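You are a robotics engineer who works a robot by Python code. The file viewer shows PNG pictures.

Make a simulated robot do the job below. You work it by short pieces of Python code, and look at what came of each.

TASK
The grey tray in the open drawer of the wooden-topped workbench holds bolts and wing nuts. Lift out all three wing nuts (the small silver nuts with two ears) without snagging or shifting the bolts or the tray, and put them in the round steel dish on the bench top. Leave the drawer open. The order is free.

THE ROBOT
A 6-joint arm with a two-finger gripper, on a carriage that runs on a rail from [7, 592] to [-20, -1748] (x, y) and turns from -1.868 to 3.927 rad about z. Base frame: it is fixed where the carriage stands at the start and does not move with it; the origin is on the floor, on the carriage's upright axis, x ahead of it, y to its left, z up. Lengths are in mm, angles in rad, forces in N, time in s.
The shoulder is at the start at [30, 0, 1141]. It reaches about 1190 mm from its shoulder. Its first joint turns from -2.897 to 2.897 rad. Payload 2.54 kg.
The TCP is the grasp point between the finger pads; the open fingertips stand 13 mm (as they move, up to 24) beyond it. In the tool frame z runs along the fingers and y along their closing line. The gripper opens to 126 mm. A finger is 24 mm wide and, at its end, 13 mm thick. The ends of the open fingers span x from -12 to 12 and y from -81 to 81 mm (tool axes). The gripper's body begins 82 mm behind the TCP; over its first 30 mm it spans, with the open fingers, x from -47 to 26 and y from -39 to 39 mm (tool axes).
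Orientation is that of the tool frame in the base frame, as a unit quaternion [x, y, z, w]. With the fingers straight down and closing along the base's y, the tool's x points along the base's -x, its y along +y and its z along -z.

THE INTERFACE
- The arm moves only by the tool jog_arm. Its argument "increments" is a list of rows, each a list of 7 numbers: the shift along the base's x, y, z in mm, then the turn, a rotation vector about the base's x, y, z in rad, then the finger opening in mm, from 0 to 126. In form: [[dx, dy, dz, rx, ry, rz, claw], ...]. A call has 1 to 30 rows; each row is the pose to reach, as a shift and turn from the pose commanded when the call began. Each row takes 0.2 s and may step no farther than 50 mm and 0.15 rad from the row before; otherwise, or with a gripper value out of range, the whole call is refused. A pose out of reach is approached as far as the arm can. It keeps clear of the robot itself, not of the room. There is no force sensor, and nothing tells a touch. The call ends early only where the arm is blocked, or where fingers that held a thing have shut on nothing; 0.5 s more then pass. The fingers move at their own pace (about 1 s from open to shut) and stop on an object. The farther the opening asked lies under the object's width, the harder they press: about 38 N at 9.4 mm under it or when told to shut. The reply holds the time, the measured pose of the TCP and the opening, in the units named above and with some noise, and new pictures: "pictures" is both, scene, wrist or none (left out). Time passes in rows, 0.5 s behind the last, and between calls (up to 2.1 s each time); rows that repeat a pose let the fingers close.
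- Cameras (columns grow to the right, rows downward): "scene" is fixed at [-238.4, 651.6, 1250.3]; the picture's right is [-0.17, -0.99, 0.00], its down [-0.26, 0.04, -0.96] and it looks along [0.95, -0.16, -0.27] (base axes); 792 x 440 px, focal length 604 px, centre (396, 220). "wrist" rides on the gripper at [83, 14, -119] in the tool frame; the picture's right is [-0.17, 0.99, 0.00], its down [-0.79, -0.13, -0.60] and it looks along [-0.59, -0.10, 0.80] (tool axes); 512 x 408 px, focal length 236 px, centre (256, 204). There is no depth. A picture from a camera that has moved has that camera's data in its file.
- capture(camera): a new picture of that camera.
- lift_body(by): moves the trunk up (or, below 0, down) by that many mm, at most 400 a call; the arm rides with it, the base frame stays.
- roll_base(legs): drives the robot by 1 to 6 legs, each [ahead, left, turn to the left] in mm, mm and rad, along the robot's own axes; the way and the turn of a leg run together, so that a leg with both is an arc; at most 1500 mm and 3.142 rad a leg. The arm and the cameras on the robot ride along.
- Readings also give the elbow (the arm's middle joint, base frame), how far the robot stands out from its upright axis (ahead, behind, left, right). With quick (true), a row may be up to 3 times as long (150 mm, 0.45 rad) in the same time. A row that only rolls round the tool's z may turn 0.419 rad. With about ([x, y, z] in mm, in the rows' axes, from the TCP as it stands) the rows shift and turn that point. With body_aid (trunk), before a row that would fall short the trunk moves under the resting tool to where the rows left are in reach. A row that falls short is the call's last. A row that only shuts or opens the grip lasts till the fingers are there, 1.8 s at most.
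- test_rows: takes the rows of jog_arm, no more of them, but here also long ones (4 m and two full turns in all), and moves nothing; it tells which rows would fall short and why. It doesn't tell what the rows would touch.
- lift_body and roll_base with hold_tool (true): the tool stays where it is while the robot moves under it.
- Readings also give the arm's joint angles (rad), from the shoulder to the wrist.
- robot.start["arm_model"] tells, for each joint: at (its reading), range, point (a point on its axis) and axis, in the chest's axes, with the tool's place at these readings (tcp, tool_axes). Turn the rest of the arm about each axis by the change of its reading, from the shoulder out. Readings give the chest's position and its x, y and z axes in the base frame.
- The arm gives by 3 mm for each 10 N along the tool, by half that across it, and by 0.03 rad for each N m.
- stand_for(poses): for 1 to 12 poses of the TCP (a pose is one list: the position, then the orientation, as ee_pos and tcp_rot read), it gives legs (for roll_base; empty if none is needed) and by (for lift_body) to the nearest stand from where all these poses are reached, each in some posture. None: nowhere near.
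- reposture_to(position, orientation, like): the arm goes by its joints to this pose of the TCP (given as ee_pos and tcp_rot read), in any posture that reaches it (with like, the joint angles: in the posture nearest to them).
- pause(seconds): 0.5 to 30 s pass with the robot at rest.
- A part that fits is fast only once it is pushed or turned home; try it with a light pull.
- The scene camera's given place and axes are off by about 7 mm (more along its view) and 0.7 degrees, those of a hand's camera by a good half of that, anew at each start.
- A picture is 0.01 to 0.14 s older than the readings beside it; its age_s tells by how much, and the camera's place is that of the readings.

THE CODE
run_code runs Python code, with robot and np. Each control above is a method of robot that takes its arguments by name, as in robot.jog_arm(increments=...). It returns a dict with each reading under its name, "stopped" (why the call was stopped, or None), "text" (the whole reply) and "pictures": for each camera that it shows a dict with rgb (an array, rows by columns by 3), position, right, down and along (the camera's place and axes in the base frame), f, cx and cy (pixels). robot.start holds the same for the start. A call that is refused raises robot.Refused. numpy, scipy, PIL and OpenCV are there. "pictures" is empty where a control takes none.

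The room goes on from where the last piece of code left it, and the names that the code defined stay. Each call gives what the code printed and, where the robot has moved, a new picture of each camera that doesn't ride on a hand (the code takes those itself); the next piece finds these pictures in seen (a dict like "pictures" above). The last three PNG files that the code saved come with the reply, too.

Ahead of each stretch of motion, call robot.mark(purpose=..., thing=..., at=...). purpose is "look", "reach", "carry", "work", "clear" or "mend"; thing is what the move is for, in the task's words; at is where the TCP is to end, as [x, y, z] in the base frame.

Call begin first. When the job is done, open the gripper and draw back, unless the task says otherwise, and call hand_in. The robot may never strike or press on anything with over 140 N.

Request:
begin()

```text
The code runs in /workdir/runs/start0.
t: 0.0
ee_pos: [494.9, 114.7, 1193.4]
tcp_rot: [0.0, 1.0, 0.0, 0.0]
finger_gap: 124.8
joint angles: [-0.243, -0.002, 0.0, 1.967, 0.0, 1.571, 0.243]
elbow: [29.8, -1.0, 1590.5]
trunk travel left (down, up): [-361.0, 129.0]
robot x, y, heading: [-4.1, 0.8, 0.004]
stands out: [543.0, 238.0, 824.0, 1979.0]
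chest position: [0.5, -1.7, 1139.6]
chest axes: [[1.0, 0.0, 0.0], [0.0, 1.0, 0.0], [0.0, 0.0, 1.0]]
at 0 s; pictures: scene
```

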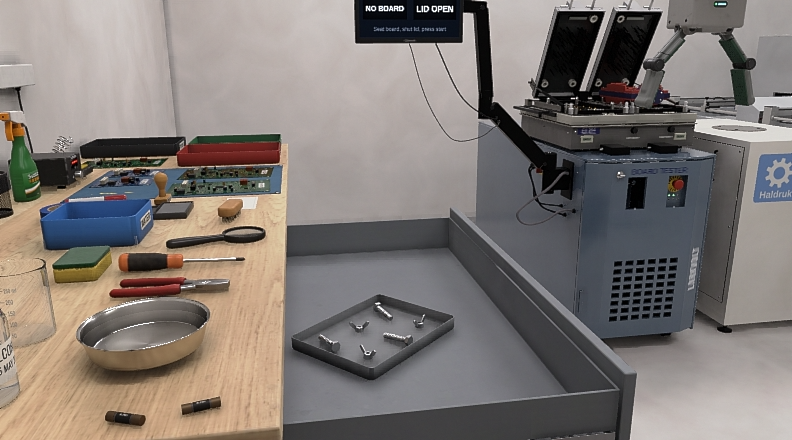

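```python
import numpy as np, cv2
from PIL import Image
s=robot.start
for k,v in s.items():
    if k!='pictures': print(k, v)
for c,p in s['pictures'].items():
    print(c,{k:v for k,v in p.items() if k!='rgb'})
sc=robot.capture(camera='scene'); w=robot.capture(camera='wrist')
print(w['text'])
im=sc['pictures']['scene']['rgb']
Image.fromarray(im[270:400,270:480]).resize((1260,780),Image.LANCZOS).save('a.png')
Image.fromarray(w['pictures']['wrist']['rgb']).resize((1024,816),Image.LANCZOS).save('w.png')
print({k:v for k,v in w['pictures']['wrist'].items() if k!='rgb'})
```

```text
stopped None
text t: 0.0
ee_pos: [494.9, 114.7, 1193.4]
tcp_rot: [0.0, 1.0, 0.0, 0.0]
finger_gap: 124.8
joint angles: [-0.243, -0.002, 0.0, 1.967, 0.0, 1.571, 0.243]
elbow: [29.8, -1.0, 1590.5]
trunk travel left (down, up): [-361.0, 129.0]
robot x, y, heading: [-4.1, 0.8, 0.004]
stands out: [543.0, 238.0, 824.0, 1979.0]
chest position: [0.5, -1.7, 1139.6]
chest axes: [[1.0, 0.0, 0.0], [0.0, 1.0, 0.0], [0.0, 0.0, 1.0]]
t 0.0
ee_pos [494.9, 114.7, 1193.4]
tcp_rot [0.0, 1.0, 0.0, 0.0]
finger_gap 124.8
joint angles [-0.243, -0.002, 0.0, 1.967, 0.0, 1.571, 0.243]
elbow [29.8, -1.0, 1590.5]
trunk travel left (down, up) [-361.0, 129.0]
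robot x, y, heading [-4.1, 0.8, 0.004]
stands out [543.0, 238.0, 824.0, 1979.0]
chest position [0.5, -1.7, 1139.6]
chest axes [[1.0, 0.0, 0.0], [0.0, 1.0, 0.0], [0.0, 0.0, 1.0]]
arm_model {'at': [-0.24208, -0.00244, 0.0, 1.96716, 0.0, 1.5708, 0.24208], 'range': [[-2.86234, 2.86234], [-0.90757, 1.46608], [0.0, 0.0], [0.48869, 2.9147], [-2.86234, 2.86234], [-2.00713, 2.00713], [-3.00197, 3.00197]], 'point': [[30.0, 0.0, -178.0], [30.0, 0.0, 0.0], [29.7, -0.1, 134.2], [28.9, -0.3, 447.2], [398.6, 91.0, 287.8], [495.7, 115.0, 287.8], [495.7, 115.0, 222.8]], 'axis': [[0.0, 0.0, -1.0], [0.0, 0.0, 0.0], [0.0, 0.0, 0.0], [0.0, 0.0, 0.0], [0.9708, 0.2398, 0.0], [-0.2398, 0.9708, -0.0001], [0.0001, -0.0001, -1.0]], 'slides': [False, False, False, False, False, False, False], 'tcp': [495.7, 115.0, 52.1], 'tool_axes': [[-1.0, 0.0, -0.0001], [0.0, 1.0, -0.0001], [0.0001, -0.0001, -1.0]]}
scene {'position': array([-238.4,  651.6, 1250.3]), 'right': array([-0.1668, -0.986 ,  0.    ]), 'down': array([-0.2627,  0.0444, -0.9639]), 'along': array([ 0.9504, -0.1607, -0.2664]), 'f': 604.4, 'cx': 396.0, 'cy': 220.0, 'age_s': 0.062}
wrist {'position': array([ 413.4,  128.6, 1311.4]), 'right': array([ 0.165 ,  0.9863, -0.0019]), 'down': array([ 0.7919, -0.1312,  0.5964]), 'along': array([ 0.5881, -0.0999, -0.8026]), 'f': 235.6, 'cx': 256.0, 'cy': 204.0, 'age_s': 0.022}
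taken
{'position': array([ 413.4,  128.6, 1311.4]), 'right': array([ 0.165 ,  0.9863, -0.0019]), 'down': array([ 0.7919, -0.1312,  0.5964]), 'along': array([ 0.5881, -0.0999, -0.8026]), 'f': 235.6, 'cx': 256.0, 'cy': 204.0, 'age_s': 0.022}
at 0 s; pictures: a.png, w.png
```

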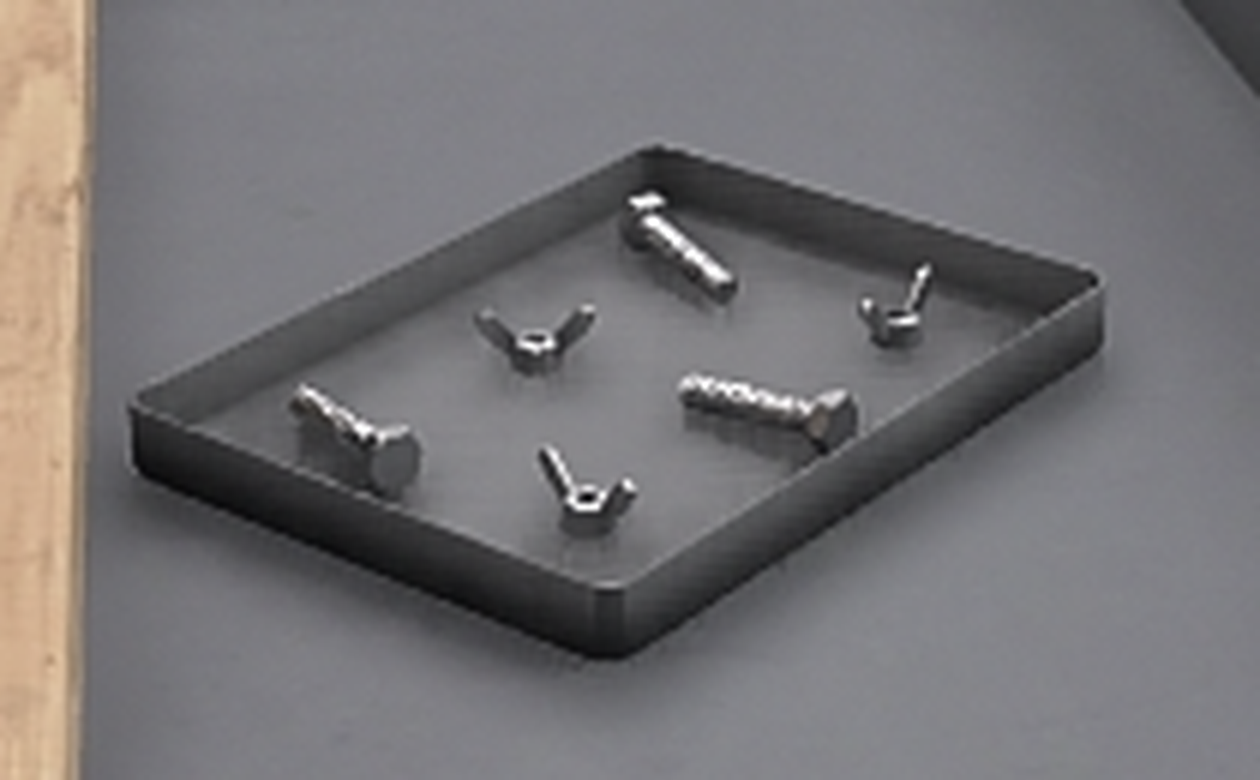

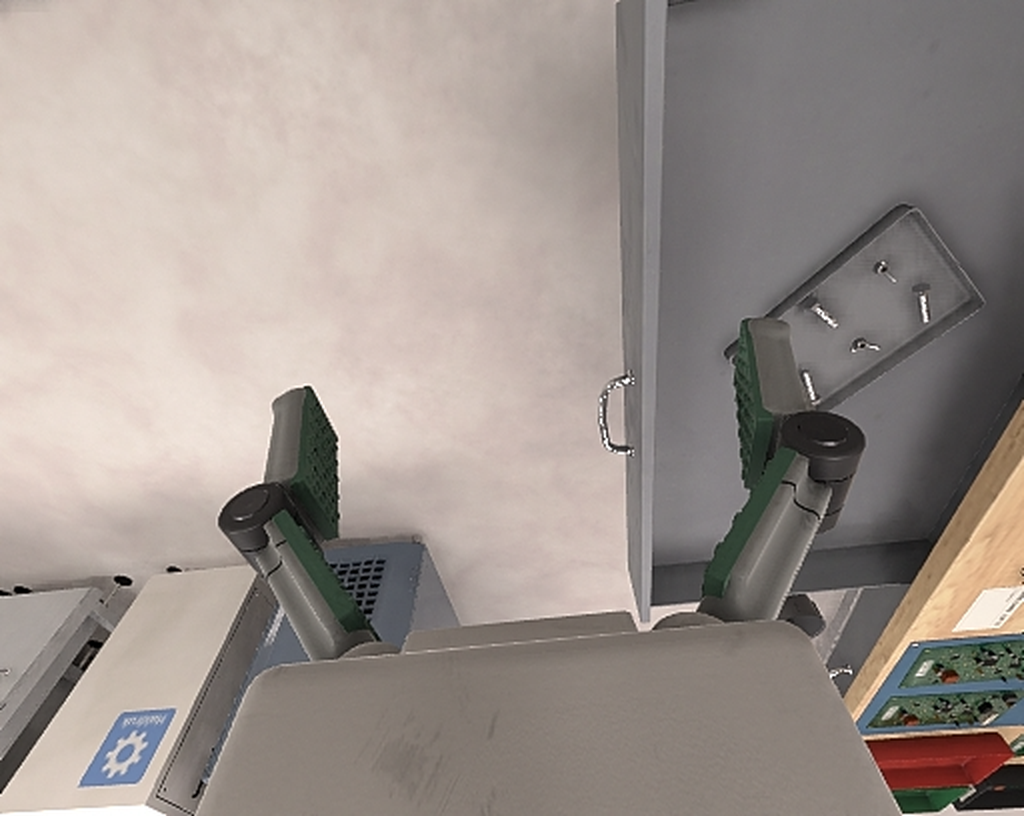

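```python
from scipy.spatial.transform import Rotation as Rot
S0=sc['pictures']['scene']; W0=w['pictures']['wrist']
def ray(p,u,v):
    d=p['along']+p['right']*(u-p['cx'])/p['f']+p['down']*(v-p['cy'])/p['f']
    return np.array(p['position'],float), d/np.linalg.norm(d)
def tri(obs):
    A=np.zeros((3,3));b=np.zeros(3);rs=[]
    for p,u,v in obs:
        o,d=ray(p,u,v);M=np.eye(3)-np.outer(d,d);A+=M;b+=M@o;rs.append((o,M))
    x=np.linalg.solve(A,b)
    return x,[round(float(np.linalg.norm(M@(x-o))),1) for o,M in rs]
def onz(p,u,v,z):
    o,d=ray(p,u,v);return o+d*(z-o[2])/d[2]
def proj(p,X):
    d=np.array(X,float)-p['position'];zz=d@p['along']
    return np.array([p['cx']+p['f']*(d@p['right'])/zz,p['cy']+p['f']*(d@p['down'])/zz]).T
def crop(p,x0,y0,x1,y1,k,name,grid=10):
    im=p['rgb'] if isinstance(p,dict) else p
    c=cv2.resize(im[y0:y1,x0:x1],None,fx=k,fy=k,interpolation=cv2.INTER_CUBIC)
    if grid:
        for x in range((x0//grid+1)*grid,x1,grid):
            X=int((x-x0)*k); cv2.line(c,(X,0),(X,8),(255,255,0),1); 
            if x%(2*grid)==0: cv2.putText(c,str(x),(X-12,20),0,0.4,(255,255,0),1)
        for y in range((y0//grid+1)*grid,y1,grid):
            Y=int((y-y0)*k); cv2.line(c,(0,Y),(8,Y),(255,255,0),1); 
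            if y%(2*grid)==0: cv2.putText(c,str(y),(10,Y+4),0,0.4,(255,255,0),1)
    Image.fromarray(c).save(name)
np.set_printoptions(precision=1,suppress=True)
P={'nutA':((367.8,354),(440.5,134)),'nutB':((359.2,327.7),(429.5,173)),'cNear':((371.3,368.3),(454,103)),'cLeft':((292,337.8),(492.5,150)),'cRight':((453.5,316),(362,176.5)),
'boltLhead':((335.5,346.5),(461,145)),'boltRhead':((408.5,340),(406,152))}
for k,(a,b) in P.items(): print(k,tri([(S0,*a),(W0,*b)]))
crop(W0,340,80,512,230,6,'w.png')
crop(S0,0,220,300,440,4,'a.png')
crop(S0,270,190,660,440,3,'b.png')
```

```text
nutA (array([692.4, 540.3, 750. ]), [4.3, 4.3])
nutB (array([803.2, 543.7, 747.7]), [3.5, 3.5])
cNear (array([618.2, 542.2, 762.4]), [6.2, 6.2])
cLeft (array([749.2, 668.5, 763.7]), [3.4, 3.4])
cRight (array([778.1, 362.1, 765.1]), [9.6, 9.6])
boltLhead (array([727.5, 594.5, 752.7]), [2.0, 2.0])
boltRhead (array([724.7, 463.7, 754.6]), [3.5, 3.5])
at 0 s; pictures: w.png, a.png, b.png
```

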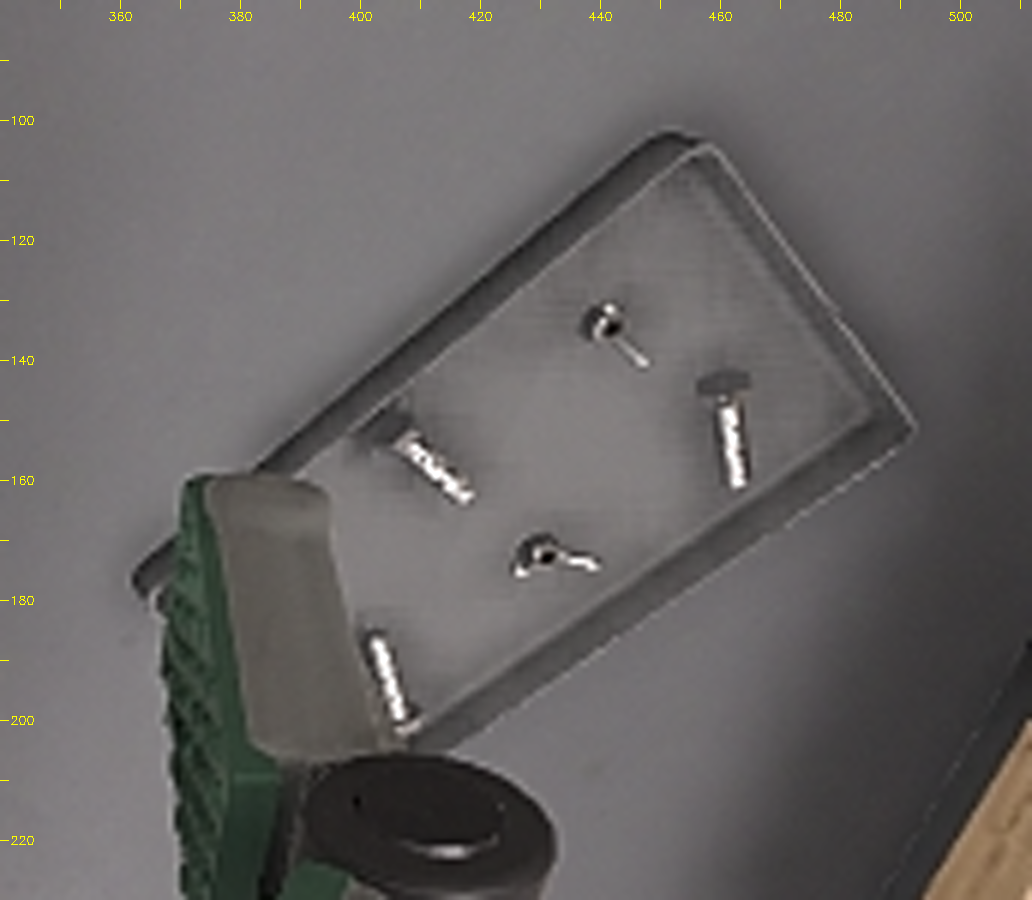

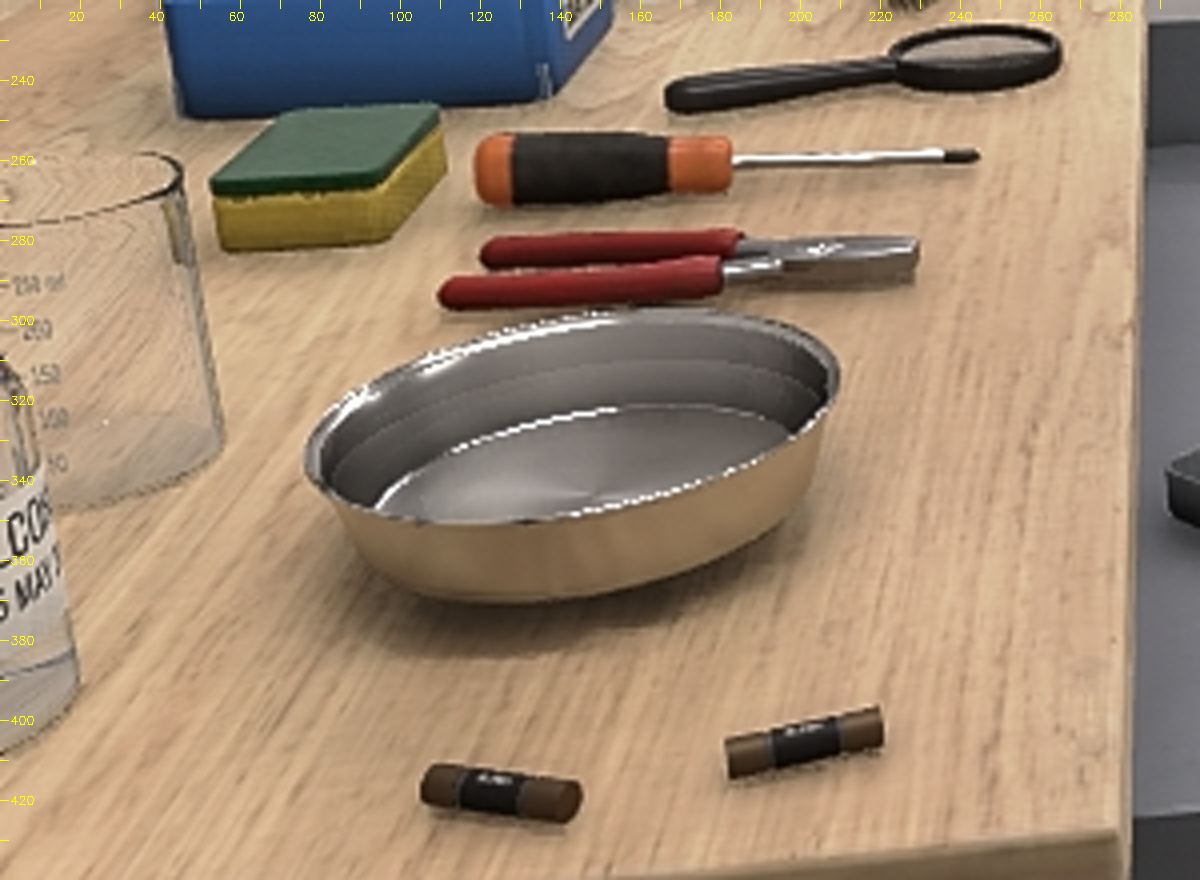

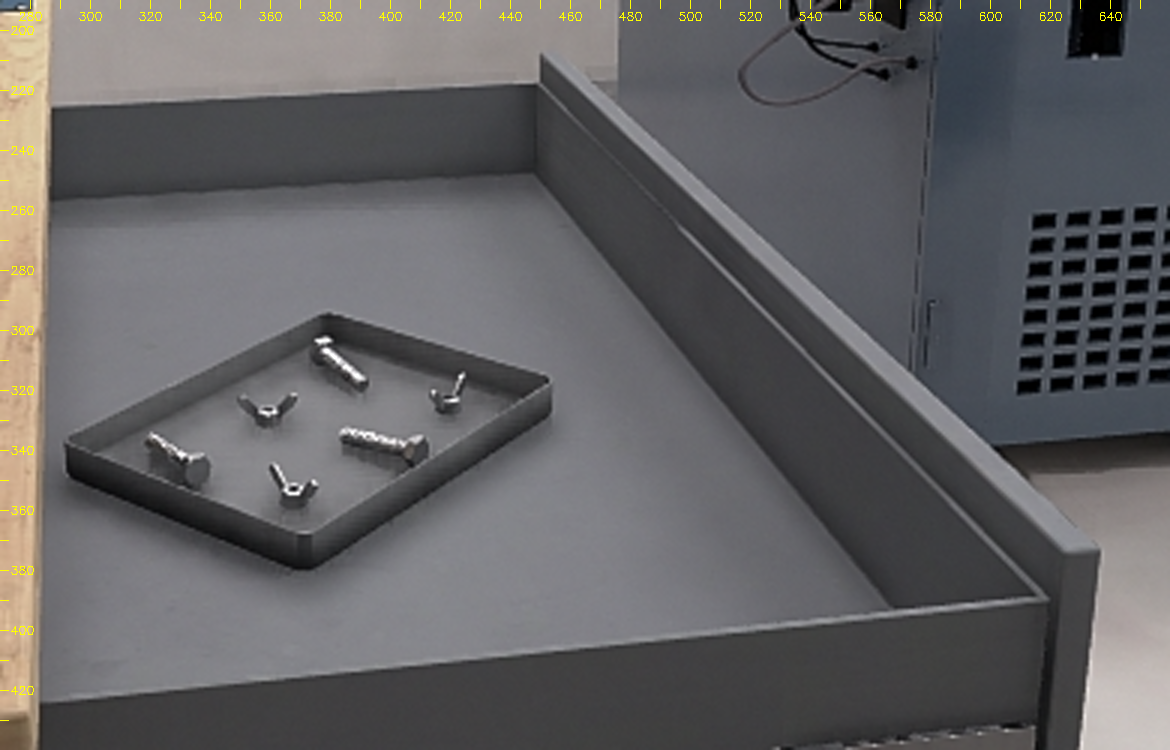

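```python
crop(W0,400,170,512,408,4,'w.png')
crop(S0,60,120,300,250,5,'a.png')
def plane(p,a,b):
    o,d1=ray(p,*a);_,d2=ray(p,*b);n=np.cross(d1,d2);return o,n/np.linalg.norm(n)
o,n=plane(S0,(280,425),(287,148))
for uv in [(511,209),(470,275),(440,325)]:
    oo,d=ray(W0,*uv);print(oo+d*((o-oo)@n)/(d@n))
print('front far top',tri([(S0,452,208),(W0,323.5,310)]))
for z in (820,830,840):
    print(z,onz(S0,630,373,z),onz(S0,452,208,z),onz(S0,618,390,z-15),onz(S0,284,424,z-15))
```

```text
[861.9 680.9 858.1]
[1127.   681.3  855. ]
[1443.9  681.6  854.9]
front far top (array([1283.8,  239.3,  846.2]), [4.4, 4.4])
820 [452.3 203.8 820. ] [1397.7  211.4  820. ] [437.  228.8 805. ] [433.3 679.4 805. ]
830 [436.3 214.2 830. ] [1359.7  221.7  830. ] [421.8 238.3 815. ] [418.3 678.8 815. ]
840 [420.2 224.6 840. ] [1321.7  231.9  840. ] [406.6 247.8 825. ] [403.2 678.2 825. ]
at 0 s; pictures: w.png, a.png
```

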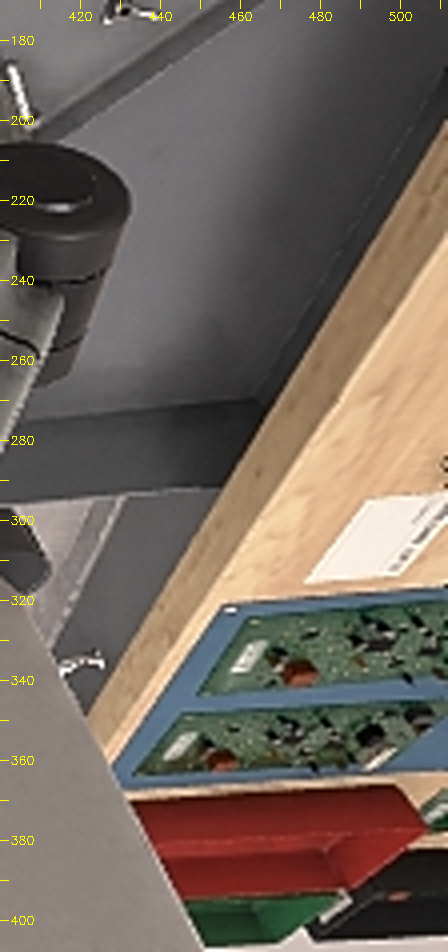

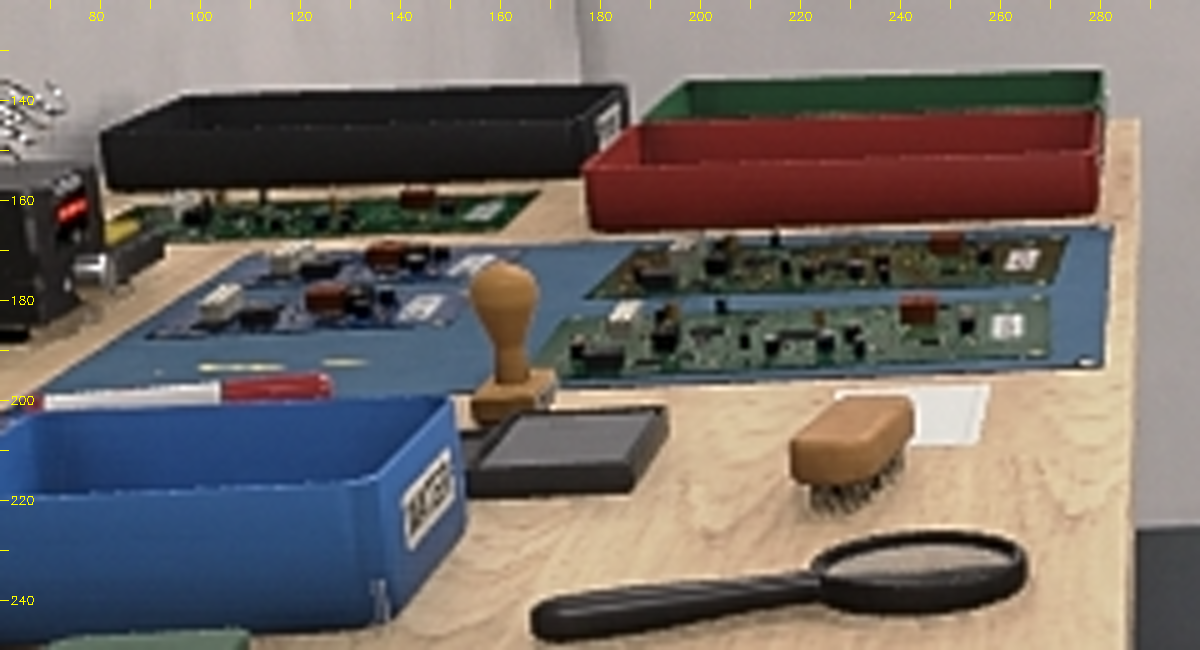

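```python
print(tri([(S0,257.6,197),(W0,476,315.5)]),tri([(S0,255.5,209),(W0,491.5,294.5)]),tri([(S0,280.5,193.5),(W0,455.5,321)]))
for zb in (890,895,900):
  for h in (25,30,35):
    pts=np.array([onz(S0,u,v,zb+h) for u,v in [(76,336),(209.5,314),(160,297),(125,351),(100,349),(190,334),(100,311),(195,301),(130,300.5),(160,344.5)]])
    A=np.c_[2*pts[:,:2],np.ones(len(pts))];c=np.linalg.lstsq(A,(pts[:,:2]**2).sum(1),rcond=None)[0]
    r=np.sqrt(c[2]+c[0]**2+c[1]**2)
    print(zb,h,c[:2],r, np.linalg.norm(pts[:,:2]-c[:2],axis=1).std())
print(onz(S0,125,371,895),onz(S0,55,333,895),onz(S0,19,392,895),onz(S0,280,427,895))
for k,uv in {'A':(367.8,354),'B':(359.2,327.7),'C':(419.5,324)}.items(): print(k,onz(S0,*uv,749))
for k,uv in {'A1':(361,345.5),'A2':(374.7,351),'B1':(350.3,322.5),'B2':(368,322),'C1':(414.5,320.5),'C2':(424,315)}.items(): print(k,onz(S0,*uv,763))
for k,uv in {'n':(371.3,368.3),'l':(292,337.8),'r':(453.5,316),'f':(379.5,294.3)}.items(): print(k,onz(S0,*uv,763))
```

```text
(array([1326.8,  750. ,  887.4]), [3.0, 3.0]) (array([1196.7,  748.3,  888.1]), [3.0, 3.0]) (array([1354.3,  691.8,  888.1]), [3.1, 3.1])
890 25 [527.1 853.1] 80.46339716528803 1.1572304998872622
890 30 [515.7 850.1] 79.26352545091879 1.1399738565844593
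890 35 [504.3 847.1] 78.06365373655785 1.1227172132816616
895 25 [515.7 850.1] 79.26352545091879 1.1399738565844593
895 30 [504.3 847.1] 78.06365373655785 1.1227172132816616
895 35 [492.8 844.1] 76.86378202219883 1.1054605699788125
900 25 [504.3 847.1] 78.06365373655785 1.1227172132816616
900 30 [492.8 844.1] 76.86378202219883 1.1054605699788125
900 35 [481.4 841. ] 75.66391030782101 1.0882039266760064
[433.8 856.5 895. ] [553.5 972.9 895. ] [405.4 958.4 895. ] [293.2 677.7 895. ]
A [701.3 542.1 749. ]
B [807.  545.5 749. ]
C [803.9 429.6 749. ]
A1 [707.4 553.  763. ]
A2 [683.6 532.3 763. ]
B1 [802.8 562.5 763. ]
B2 [799.4 529.5 763. ]
C1 [791.3 442.  763. ]
C2 [812.7 419.1 763. ]
n [626.6 545.5 763. ]
l [757.  670.5 763. ]
r [798.7 364.2 763. ]
f [929.7 489.1 763. ]
at 0 s; pictures: none, as the robot has not moved
```

```python
R0=Rot.from_quat([0,1,0,0])
def Q(deg): return (Rot.from_euler('z',deg,degrees=True)*R0)
poses=[[697,541,762,*Q(41).as_quat()],[805,545,762,*Q(84).as_quat()],[803,430,762,*Q(-47).as_quat()],[805,545,990,*Q(84).as_quat()],[520,851,920,*Q(60).as_quat()],[520,851,1000,*Q(60).as_quat()]]
poses=[[float(a) for a in p] for p in poses]
r=robot.stand_for(poses=poses);print(r['text'])
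crop(S0,620,0,792,130,6,'a.png')
```

```text
legs: [[5.1, 438.7, 0.0]]
by: 0.0
at 0 s; pictures: scene, a.png
```

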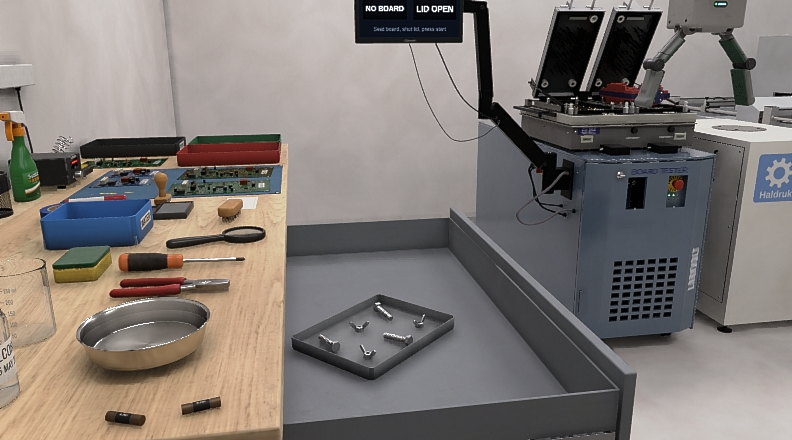

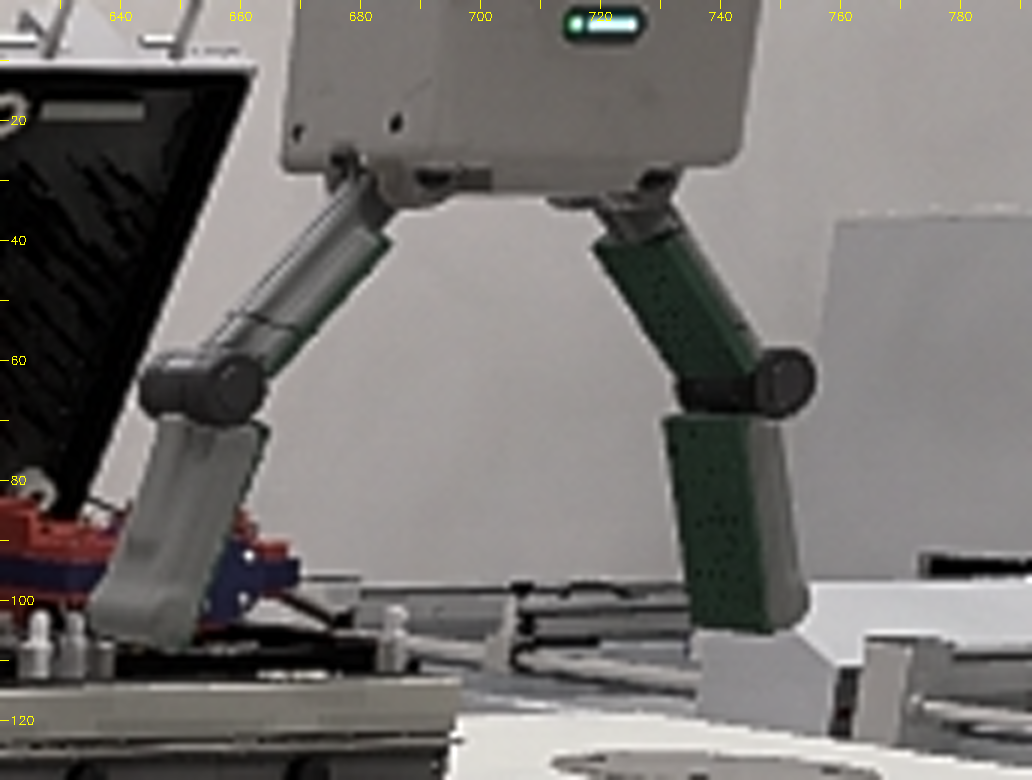

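```python
for p in poses:
    r=robot.stand_for(poses=[p]);print(p[:3],r['text'].replace('\n',' '))
print(robot.test_rows(increments=[[697-495,541-115,762-1193,0,0,0.72,40]])['text'])
print(robot.test_rows(increments=[[805-495,545-115,762-1193,0,0,1.47,40]])['text'])
for dy in (250,300,350,440):
    print(dy,robot.test_rows(increments=[[805-495,545-115-dy,755-1193,0,0,1.47,40],[805-495,545-115-dy,990-1193,0,0,1.47,40],[520-495,851-115-dy,990-1193,0,0,1.47,40],[520-495,851-115-dy,910-1193,0,0,1.47,40]])['text'])
```

```text
[697.0, 541.0, 762.0] legs: [[2.5, 213.7, 0.0]] by: 0.0
[805.0, 545.0, 762.0] legs: [[5.1, 438.7, 0.0]] by: -100.0
[803.0, 430.0, 762.0] legs: [[3.6, 313.0, 0.0]] by: -100.0
[805.0, 545.0, 990.0] legs: [[5.1, 438.7, 0.0]] by: 0.0
[520.0, 851.0, 920.0] legs: [[3.3, 288.7, 0.0]] by: 0.0
[520.0, 851.0, 1000.0] legs: [[3.3, 288.7, 0.0]] by: 0.0
every row is in reach
would fall short: row 1 (row 1: joint 2 at its end (1 is at the shoulder); short by 34.0 mm and 0.07 rad; the last pose is in reach with the trunk moved by -100.0 mm; with body_aid the robot looks for a place from which the rows are in reach)
250 every row is in reach
300 every row is in reach
350 every row is in reach
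440 every row is in reach
at 0 s; pictures: scene
```

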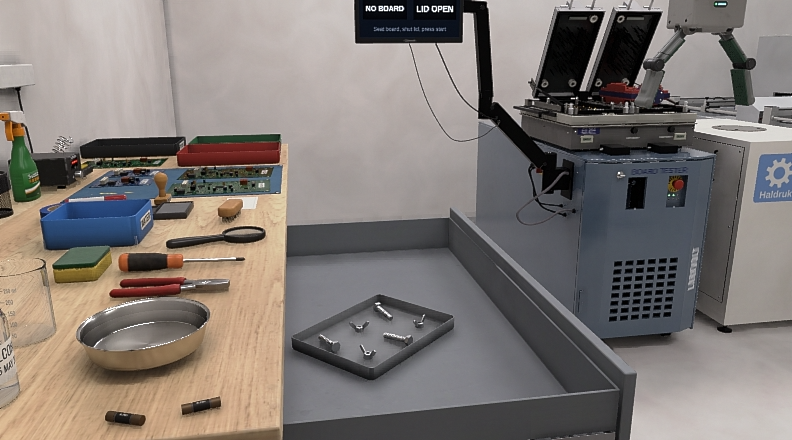

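```python
robot.mark(purpose='reach',thing='wing nuts in the grey tray',at=[499,445,1193])
r=robot.roll_base(legs=[[3.8,330,0]]);print(r['text'])
LOG=[]
def snap(name,n=4):
    ps=[robot.capture(camera='wrist')['pictures']['wrist'] for i in range(n)]
    p=dict(ps[-1]);p['rgb']=np.mean([q['rgb'].astype(float) for q in ps],0).round().astype(np.uint8)
    for k in ('position','right','down','along'): p[k]=np.mean([q[k] for q in ps],0)
    print(name,[q['position'] for q in ps])
    return p
def snapS(n=4):
    ps=[robot.capture(camera='scene')['pictures']['scene'] for i in range(n)]
    p=dict(ps[-1]);p['rgb']=np.mean([q['rgb'].astype(float) for q in ps],0).round().astype(np.uint8)
    return p
W1=snap('W1');S1=snapS();r1=r
crop(W1,0,0,512,408,2,'w.png',grid=20)
```

```text
t: 2.4
ee_pos: [499.1, 447.3, 1193.6]
tcp_rot: [-0.001, 1.0, 0.0, 0.0]
finger_gap: 124.8
joint angles: [-0.243, -0.002, 0.0, 1.967, 0.0, 1.571, 0.243]
elbow: [36.2, 328.0, 1588.2]
trunk travel left (down, up): [-361.0, 129.0]
robot x, y, heading: [5.9, 330.0, 0.001]
stands out: [542.0, 238.0, 493.0, 2310.0]
chest position: [4.1, 330.6, 1140.5]
chest axes: [[1.0, 0.0017, 0.0004], [-0.0017, 1.0, -0.0002], [-0.0004, 0.0002, 1.0]]
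W1 [array([ 416. ,  461.1, 1311. ]), array([ 416. ,  461.1, 1311. ]), array([ 416. ,  461.1, 1311. ]), array([ 416. ,  461.1, 1311. ])]
at 2 s; pictures: scene, w.png
```

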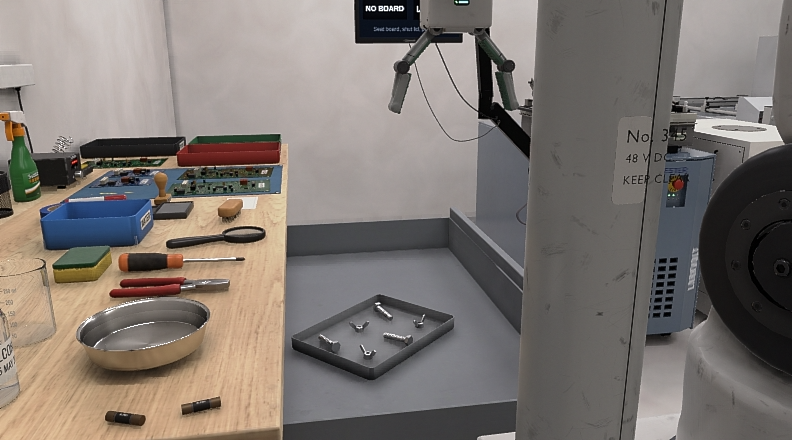

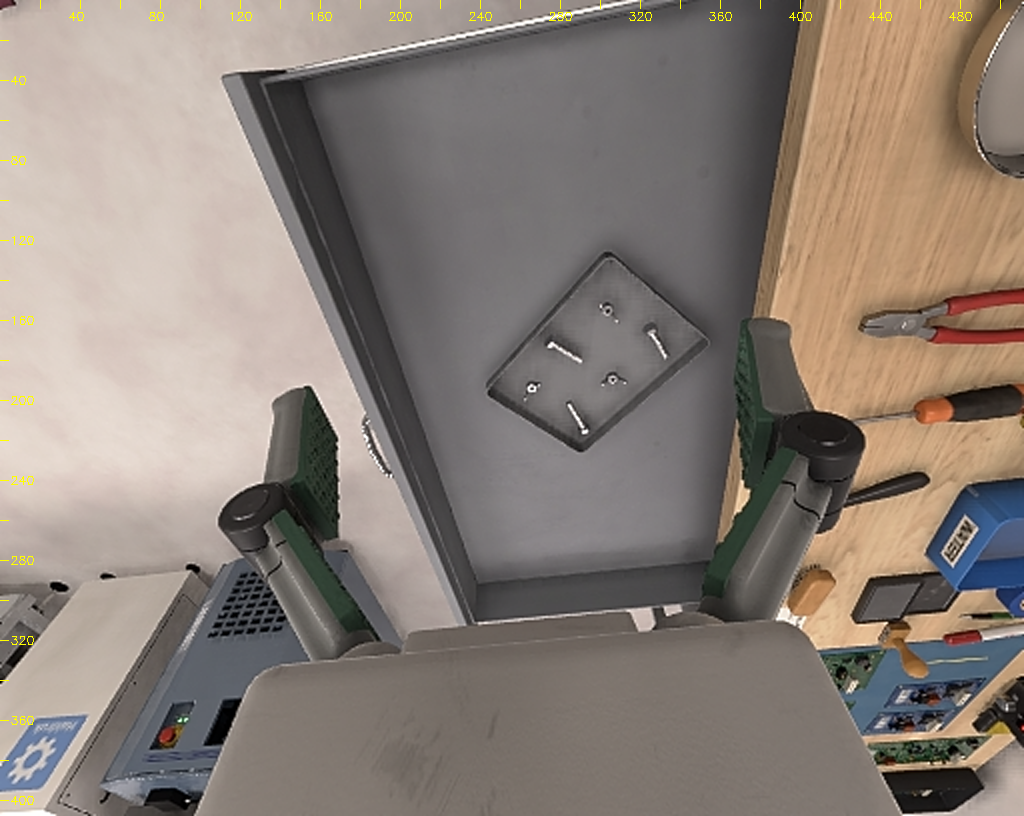

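```python
crop(W1,235,115,365,235,8,'w.png')
crop(S1,285,285,460,385,7,'a.png')
```

```text
at 2 s; pictures: w.png, a.png
```

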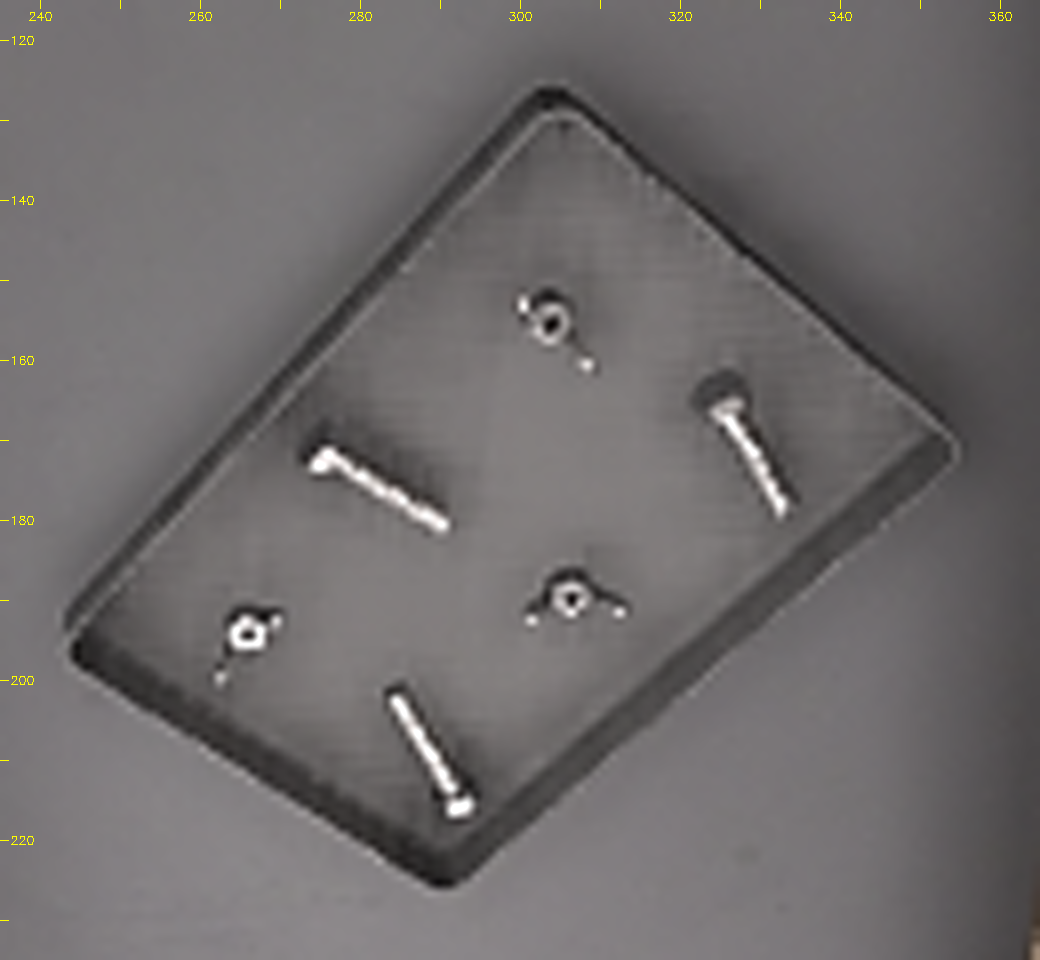

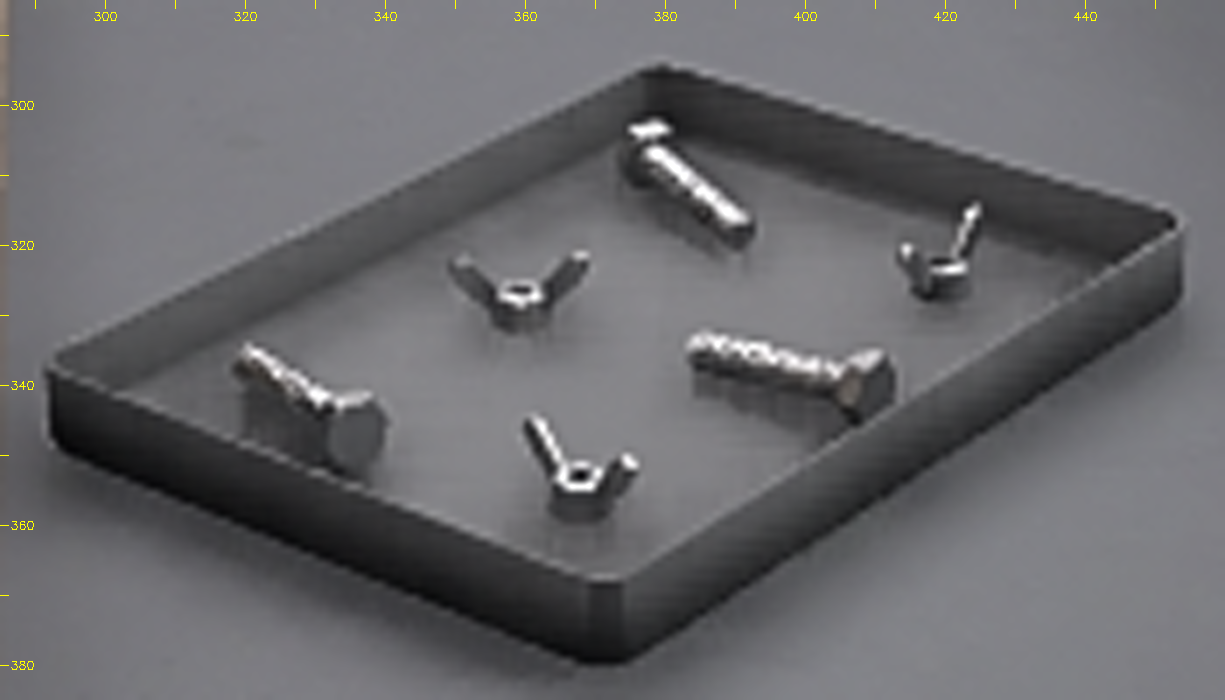

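```python
def c2(x0,y0,k): return lambda u,v:(x0+u/k,y0+v/k)
a=c2(235,115,8);b=c2(285,285,7);c=c2(340,80,6)
OBS={
'A':{'W1':a(551,324),'S':b(580,474),'W0':c(611,327)},
'B':{'W1':a(571,598),'S':b(521,290),'W0':c(546,556)},
'C':{'W1':a(247,634),'S':b(942,263)},
'A1':{'W1':a(587,365),'S':b(534,421),'W0':c(643,362)},
'A2':{'W1':a(523,305),'S':b(629,462),'W0':c(611,310)},
'B1':{'W1':a(620,611),'S':b(459,261),'W0':c(594,565)},
'B2':{'W1':a(532,620),'S':b(581,256),'W0':c(521,571)},
'C1':{'W1':a(277,621),'S':b(906,249)},
'C2':{'W1':a(221,678),'S':b(974,209)},
'tn':{'W1':a(560,113),'S':b(603,579),'W0':c(708,146)},
'tl':{'W1':a(958,452),'S':b(48,370),'W0':c(916,428)},
'tr':{'W1':a(68,648),'S':b(1182,222)},
'tf':{'W1':a(442,888),'S':b(660,64)},
'b1h':{'W1':a(725,400),'S':b(350,425)},'b1t':{'W1':a(783,512),'S':b(245,352)},
'b2h':{'W1':a(320,455),'S':b(865,382)},'b2t':{'W1':a(446,526),'S':b(693,345)},
'b3h':{'W1':a(458,800),'S':b(646,150)},'b3t':{'W1':a(396,695),'S':b(742,222)},
}
CAM={'W0':W0,'W1':W1,'S':S1}
X={}
for k,o in OBS.items():
    X[k],e=tri([(CAM[n],*uv) for n,uv in o.items()])
    print(k,X[k],e, tri([(CAM[n],*uv) for n,uv in o.items() if n!='S'])[0] if 'W0' in o else '')
for n in 'ABC':
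    d=X[n+'1']-X[n+'2'];print(n,np.degrees(np.arctan2(d[1],d[0])),np.linalg.norm(d))
```

```text
A [692.7 539.9 753.3] [1.6, 3.8, 3.5] [692.4 538.8 751.4]
B [799.7 542.7 752.5] [1.8, 3.7, 3.1] [798.7 541.  752.1]
C [796.2 428.5 755. ] [2.6, 2.6] 
A1 [704.9 549.7 762.4] [1.7, 3.7, 2.7] [704.1 548.1 761.7]
A2 [680.  530.1 762.8] [1.4, 2.9, 2.7] [679.6 529.  761.8]
B1 [802.3 558.7 760.9] [2.2, 4.0, 3.1] [800.6 556.3 761.4]
B2 [799.9 527.  761.6] [1.7, 2.9, 3.2] [799.4 525.8 760.8]
C1 [786.  440.4 764.7] [2.8, 2.8] 
C2 [806.2 417.5 765.6] [2.7, 2.7] 
tn [619.6 544.  766.2] [1.9, 3.0, 2.6] [618.7 542.2 766.6]
tl [754.3 668.8 762.8] [2.6, 2.3, 3.0] [752.3 665.9 765.1]
tr [781.8 366.1 769.2] [1.9, 1.9] 
tf [919.3 487.8 766.5] [3.3, 3.3] 
b1h [730.3 595.1 754. ] [1.5, 1.5] 
b1t [779.2 617.5 751.4] [3.2, 3.2] 
b2h [728.  462.7 756. ] [2.7, 2.7] 
b2t [765.2 502.  751.4] [2.3, 2.3] 
b3h [886.4 497.3 754. ] [2.7, 2.7] 
b3t [832.3 478.2 754.5] [2.3, 2.3] 
A 38.33885541809194 31.64280235608464
B 85.68992897158878 31.730611019270036
C 131.4668750476935 30.61116768893487
at 2 s; pictures: none, as the robot has not moved
```

```python
# camera-in-tool from the start
Rt0=np.array(s['arm_model']['tool_axes']).T
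tcp0=np.array([495.7,115.0,1192.4])
Rc0=np.c_[W0['right'],W0['down'],W0['along']]
R_tc=Rt0.T@Rc0; t_tc=Rt0.T@(W0['position']-tcp0); print(t_tc)
def toolpose(p):
    Rc=np.c_[p['right'],p['down'],p['along']];Rt=Rot.from_matrix(Rc@R_tc.T)
    return p['position']-Rt.apply(t_tc),Rt
def show(p):
    t,R=toolpose(p);print('tool',t,'rotvec deg',np.round(np.degrees((R*R0.inv()).as_rotvec()),2).tolist())
show(W1)
cur={'p':toolpose(W1)[0].copy(),'yaw':float(np.degrees((toolpose(W1)[1]*R0.inv()).as_rotvec()[2])),'g':125.}
def ease(n):
    t=np.arange(1,n+1)/n; return 0.5-0.5*np.cos(np.pi*t)
def send(path,**kw):
    rows=[[*map(float,np.array(q[:3])-cur['p']),0.,0.,float(np.radians(q[3]-cur['yaw'])),float(q[4])] for q in path]
    r=robot.jog_arm(increments=rows,**kw)
    q=path[-1];cur.update(p=np.array(q[:3],float),yaw=float(q[3]),g=float(q[4]))
    print('stopped:',r['stopped'],'t',r['t'],'ee',r['ee_pos'],r['tcp_rot'],'gap',r['finger_gap'],'trunk',r['trunk travel left (down, up)'])
    if r['stopped']: print(r['text'])
    return r
def line(p,yaw,g,n):
    a=np.r_[cur['p'],cur['yaw'],cur['g']];b=np.r_[p,yaw,g]
    return [a+(b-a)*e for e in ease(n)]
robot.mark(purpose='reach',thing='first wing nut',at=[693,540,771])
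path=line([692.6,539.5,850],38.5,34,15)
for i,q in enumerate(path): q[4]=max(34,125-10*(i+1))
r=send(path)
W2=snap('W2');S2=snapS();show(W2)
crop(W2,0,0,512,408,2,'w.png',grid=20)
crop(S2,285,200,460,385,6,'a.png')
```

```text
[  82.3   13.6 -119. ]
tool [ 498.5  447.6 1192.1] rotvec deg [0.04, -0.12, 0.03]
stopped: None t 5.8 ee [693.5, 538.6, 851.0] [-0.329, 0.944, -0.002, -0.002] gap 32.8 trunk [-361.0, 129.0]
W2 [array([620.6, 499.5, 969.8]), array([620.6, 499.5, 969.8]), array([620.6, 499.5, 969.8]), array([620.6, 499.5, 969.8])]
tool [693.5 540.1 850.8] rotvec deg [-0.05, -0.03, 38.53]
at 6 s; pictures: scene, w.png, a.png
```

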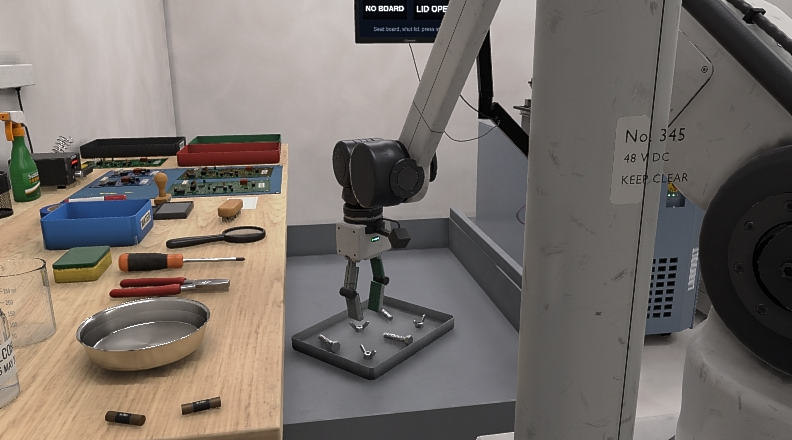

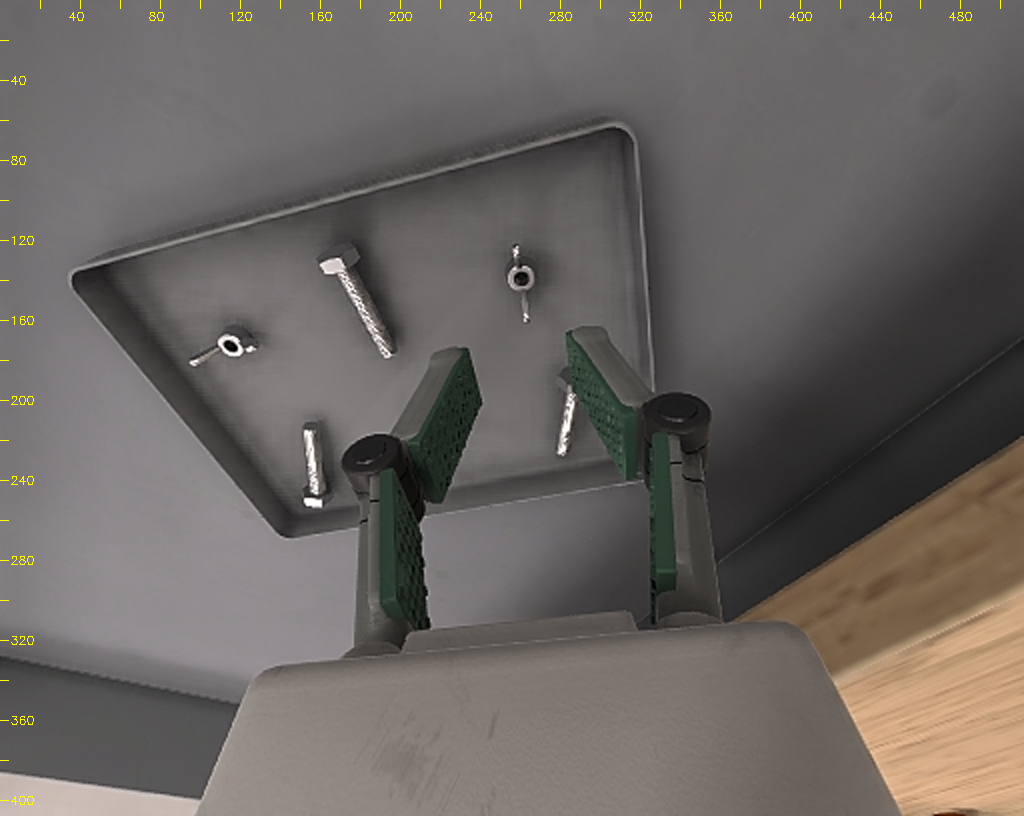

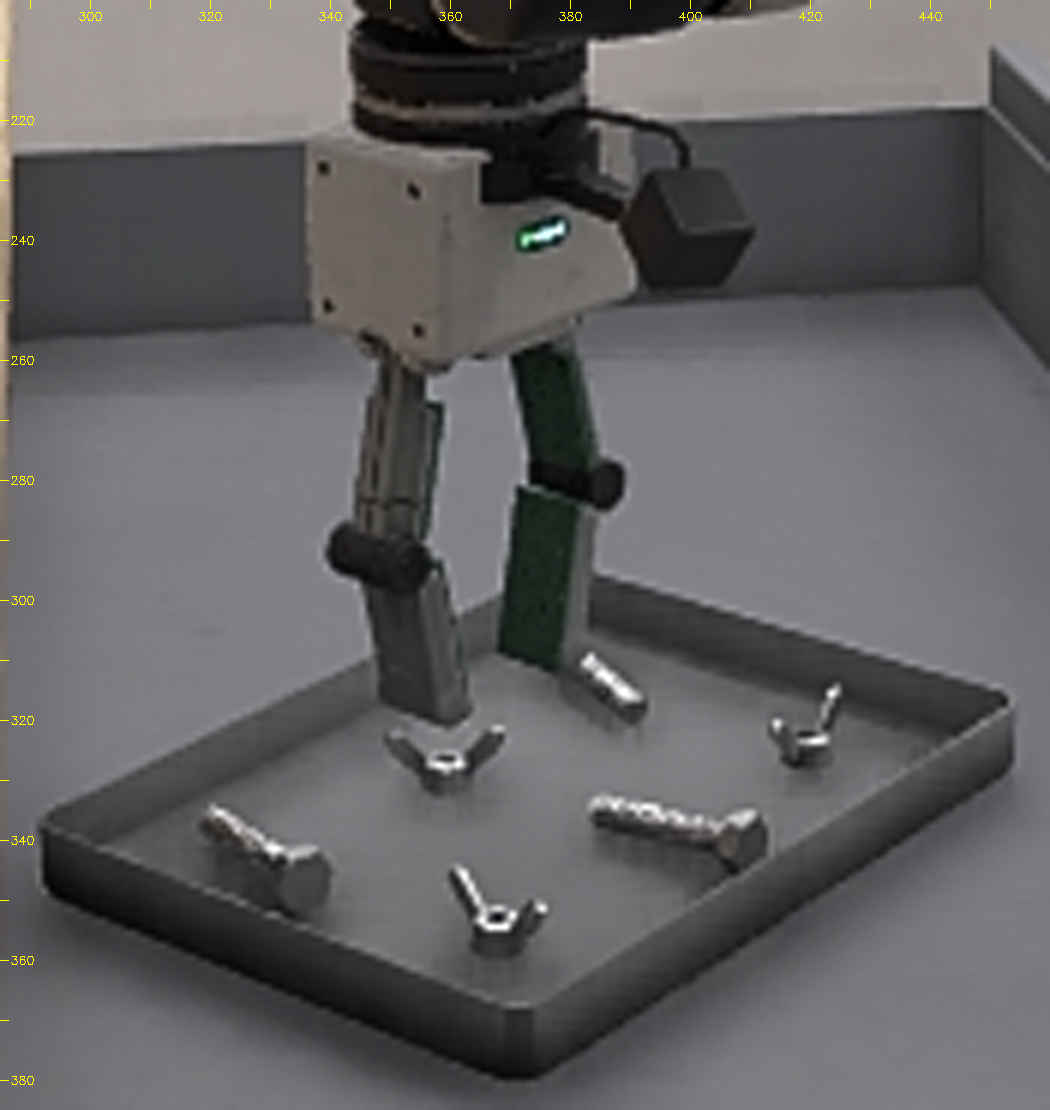

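```python
crop(W2,205,110,325,240,8,'w.png')
crop(W2,25,110,205,275,6,'b.png')
crop(S2,335,275,395,365,12,'a.png')
```

```text
at 6 s; pictures: w.png, b.png, a.png
```

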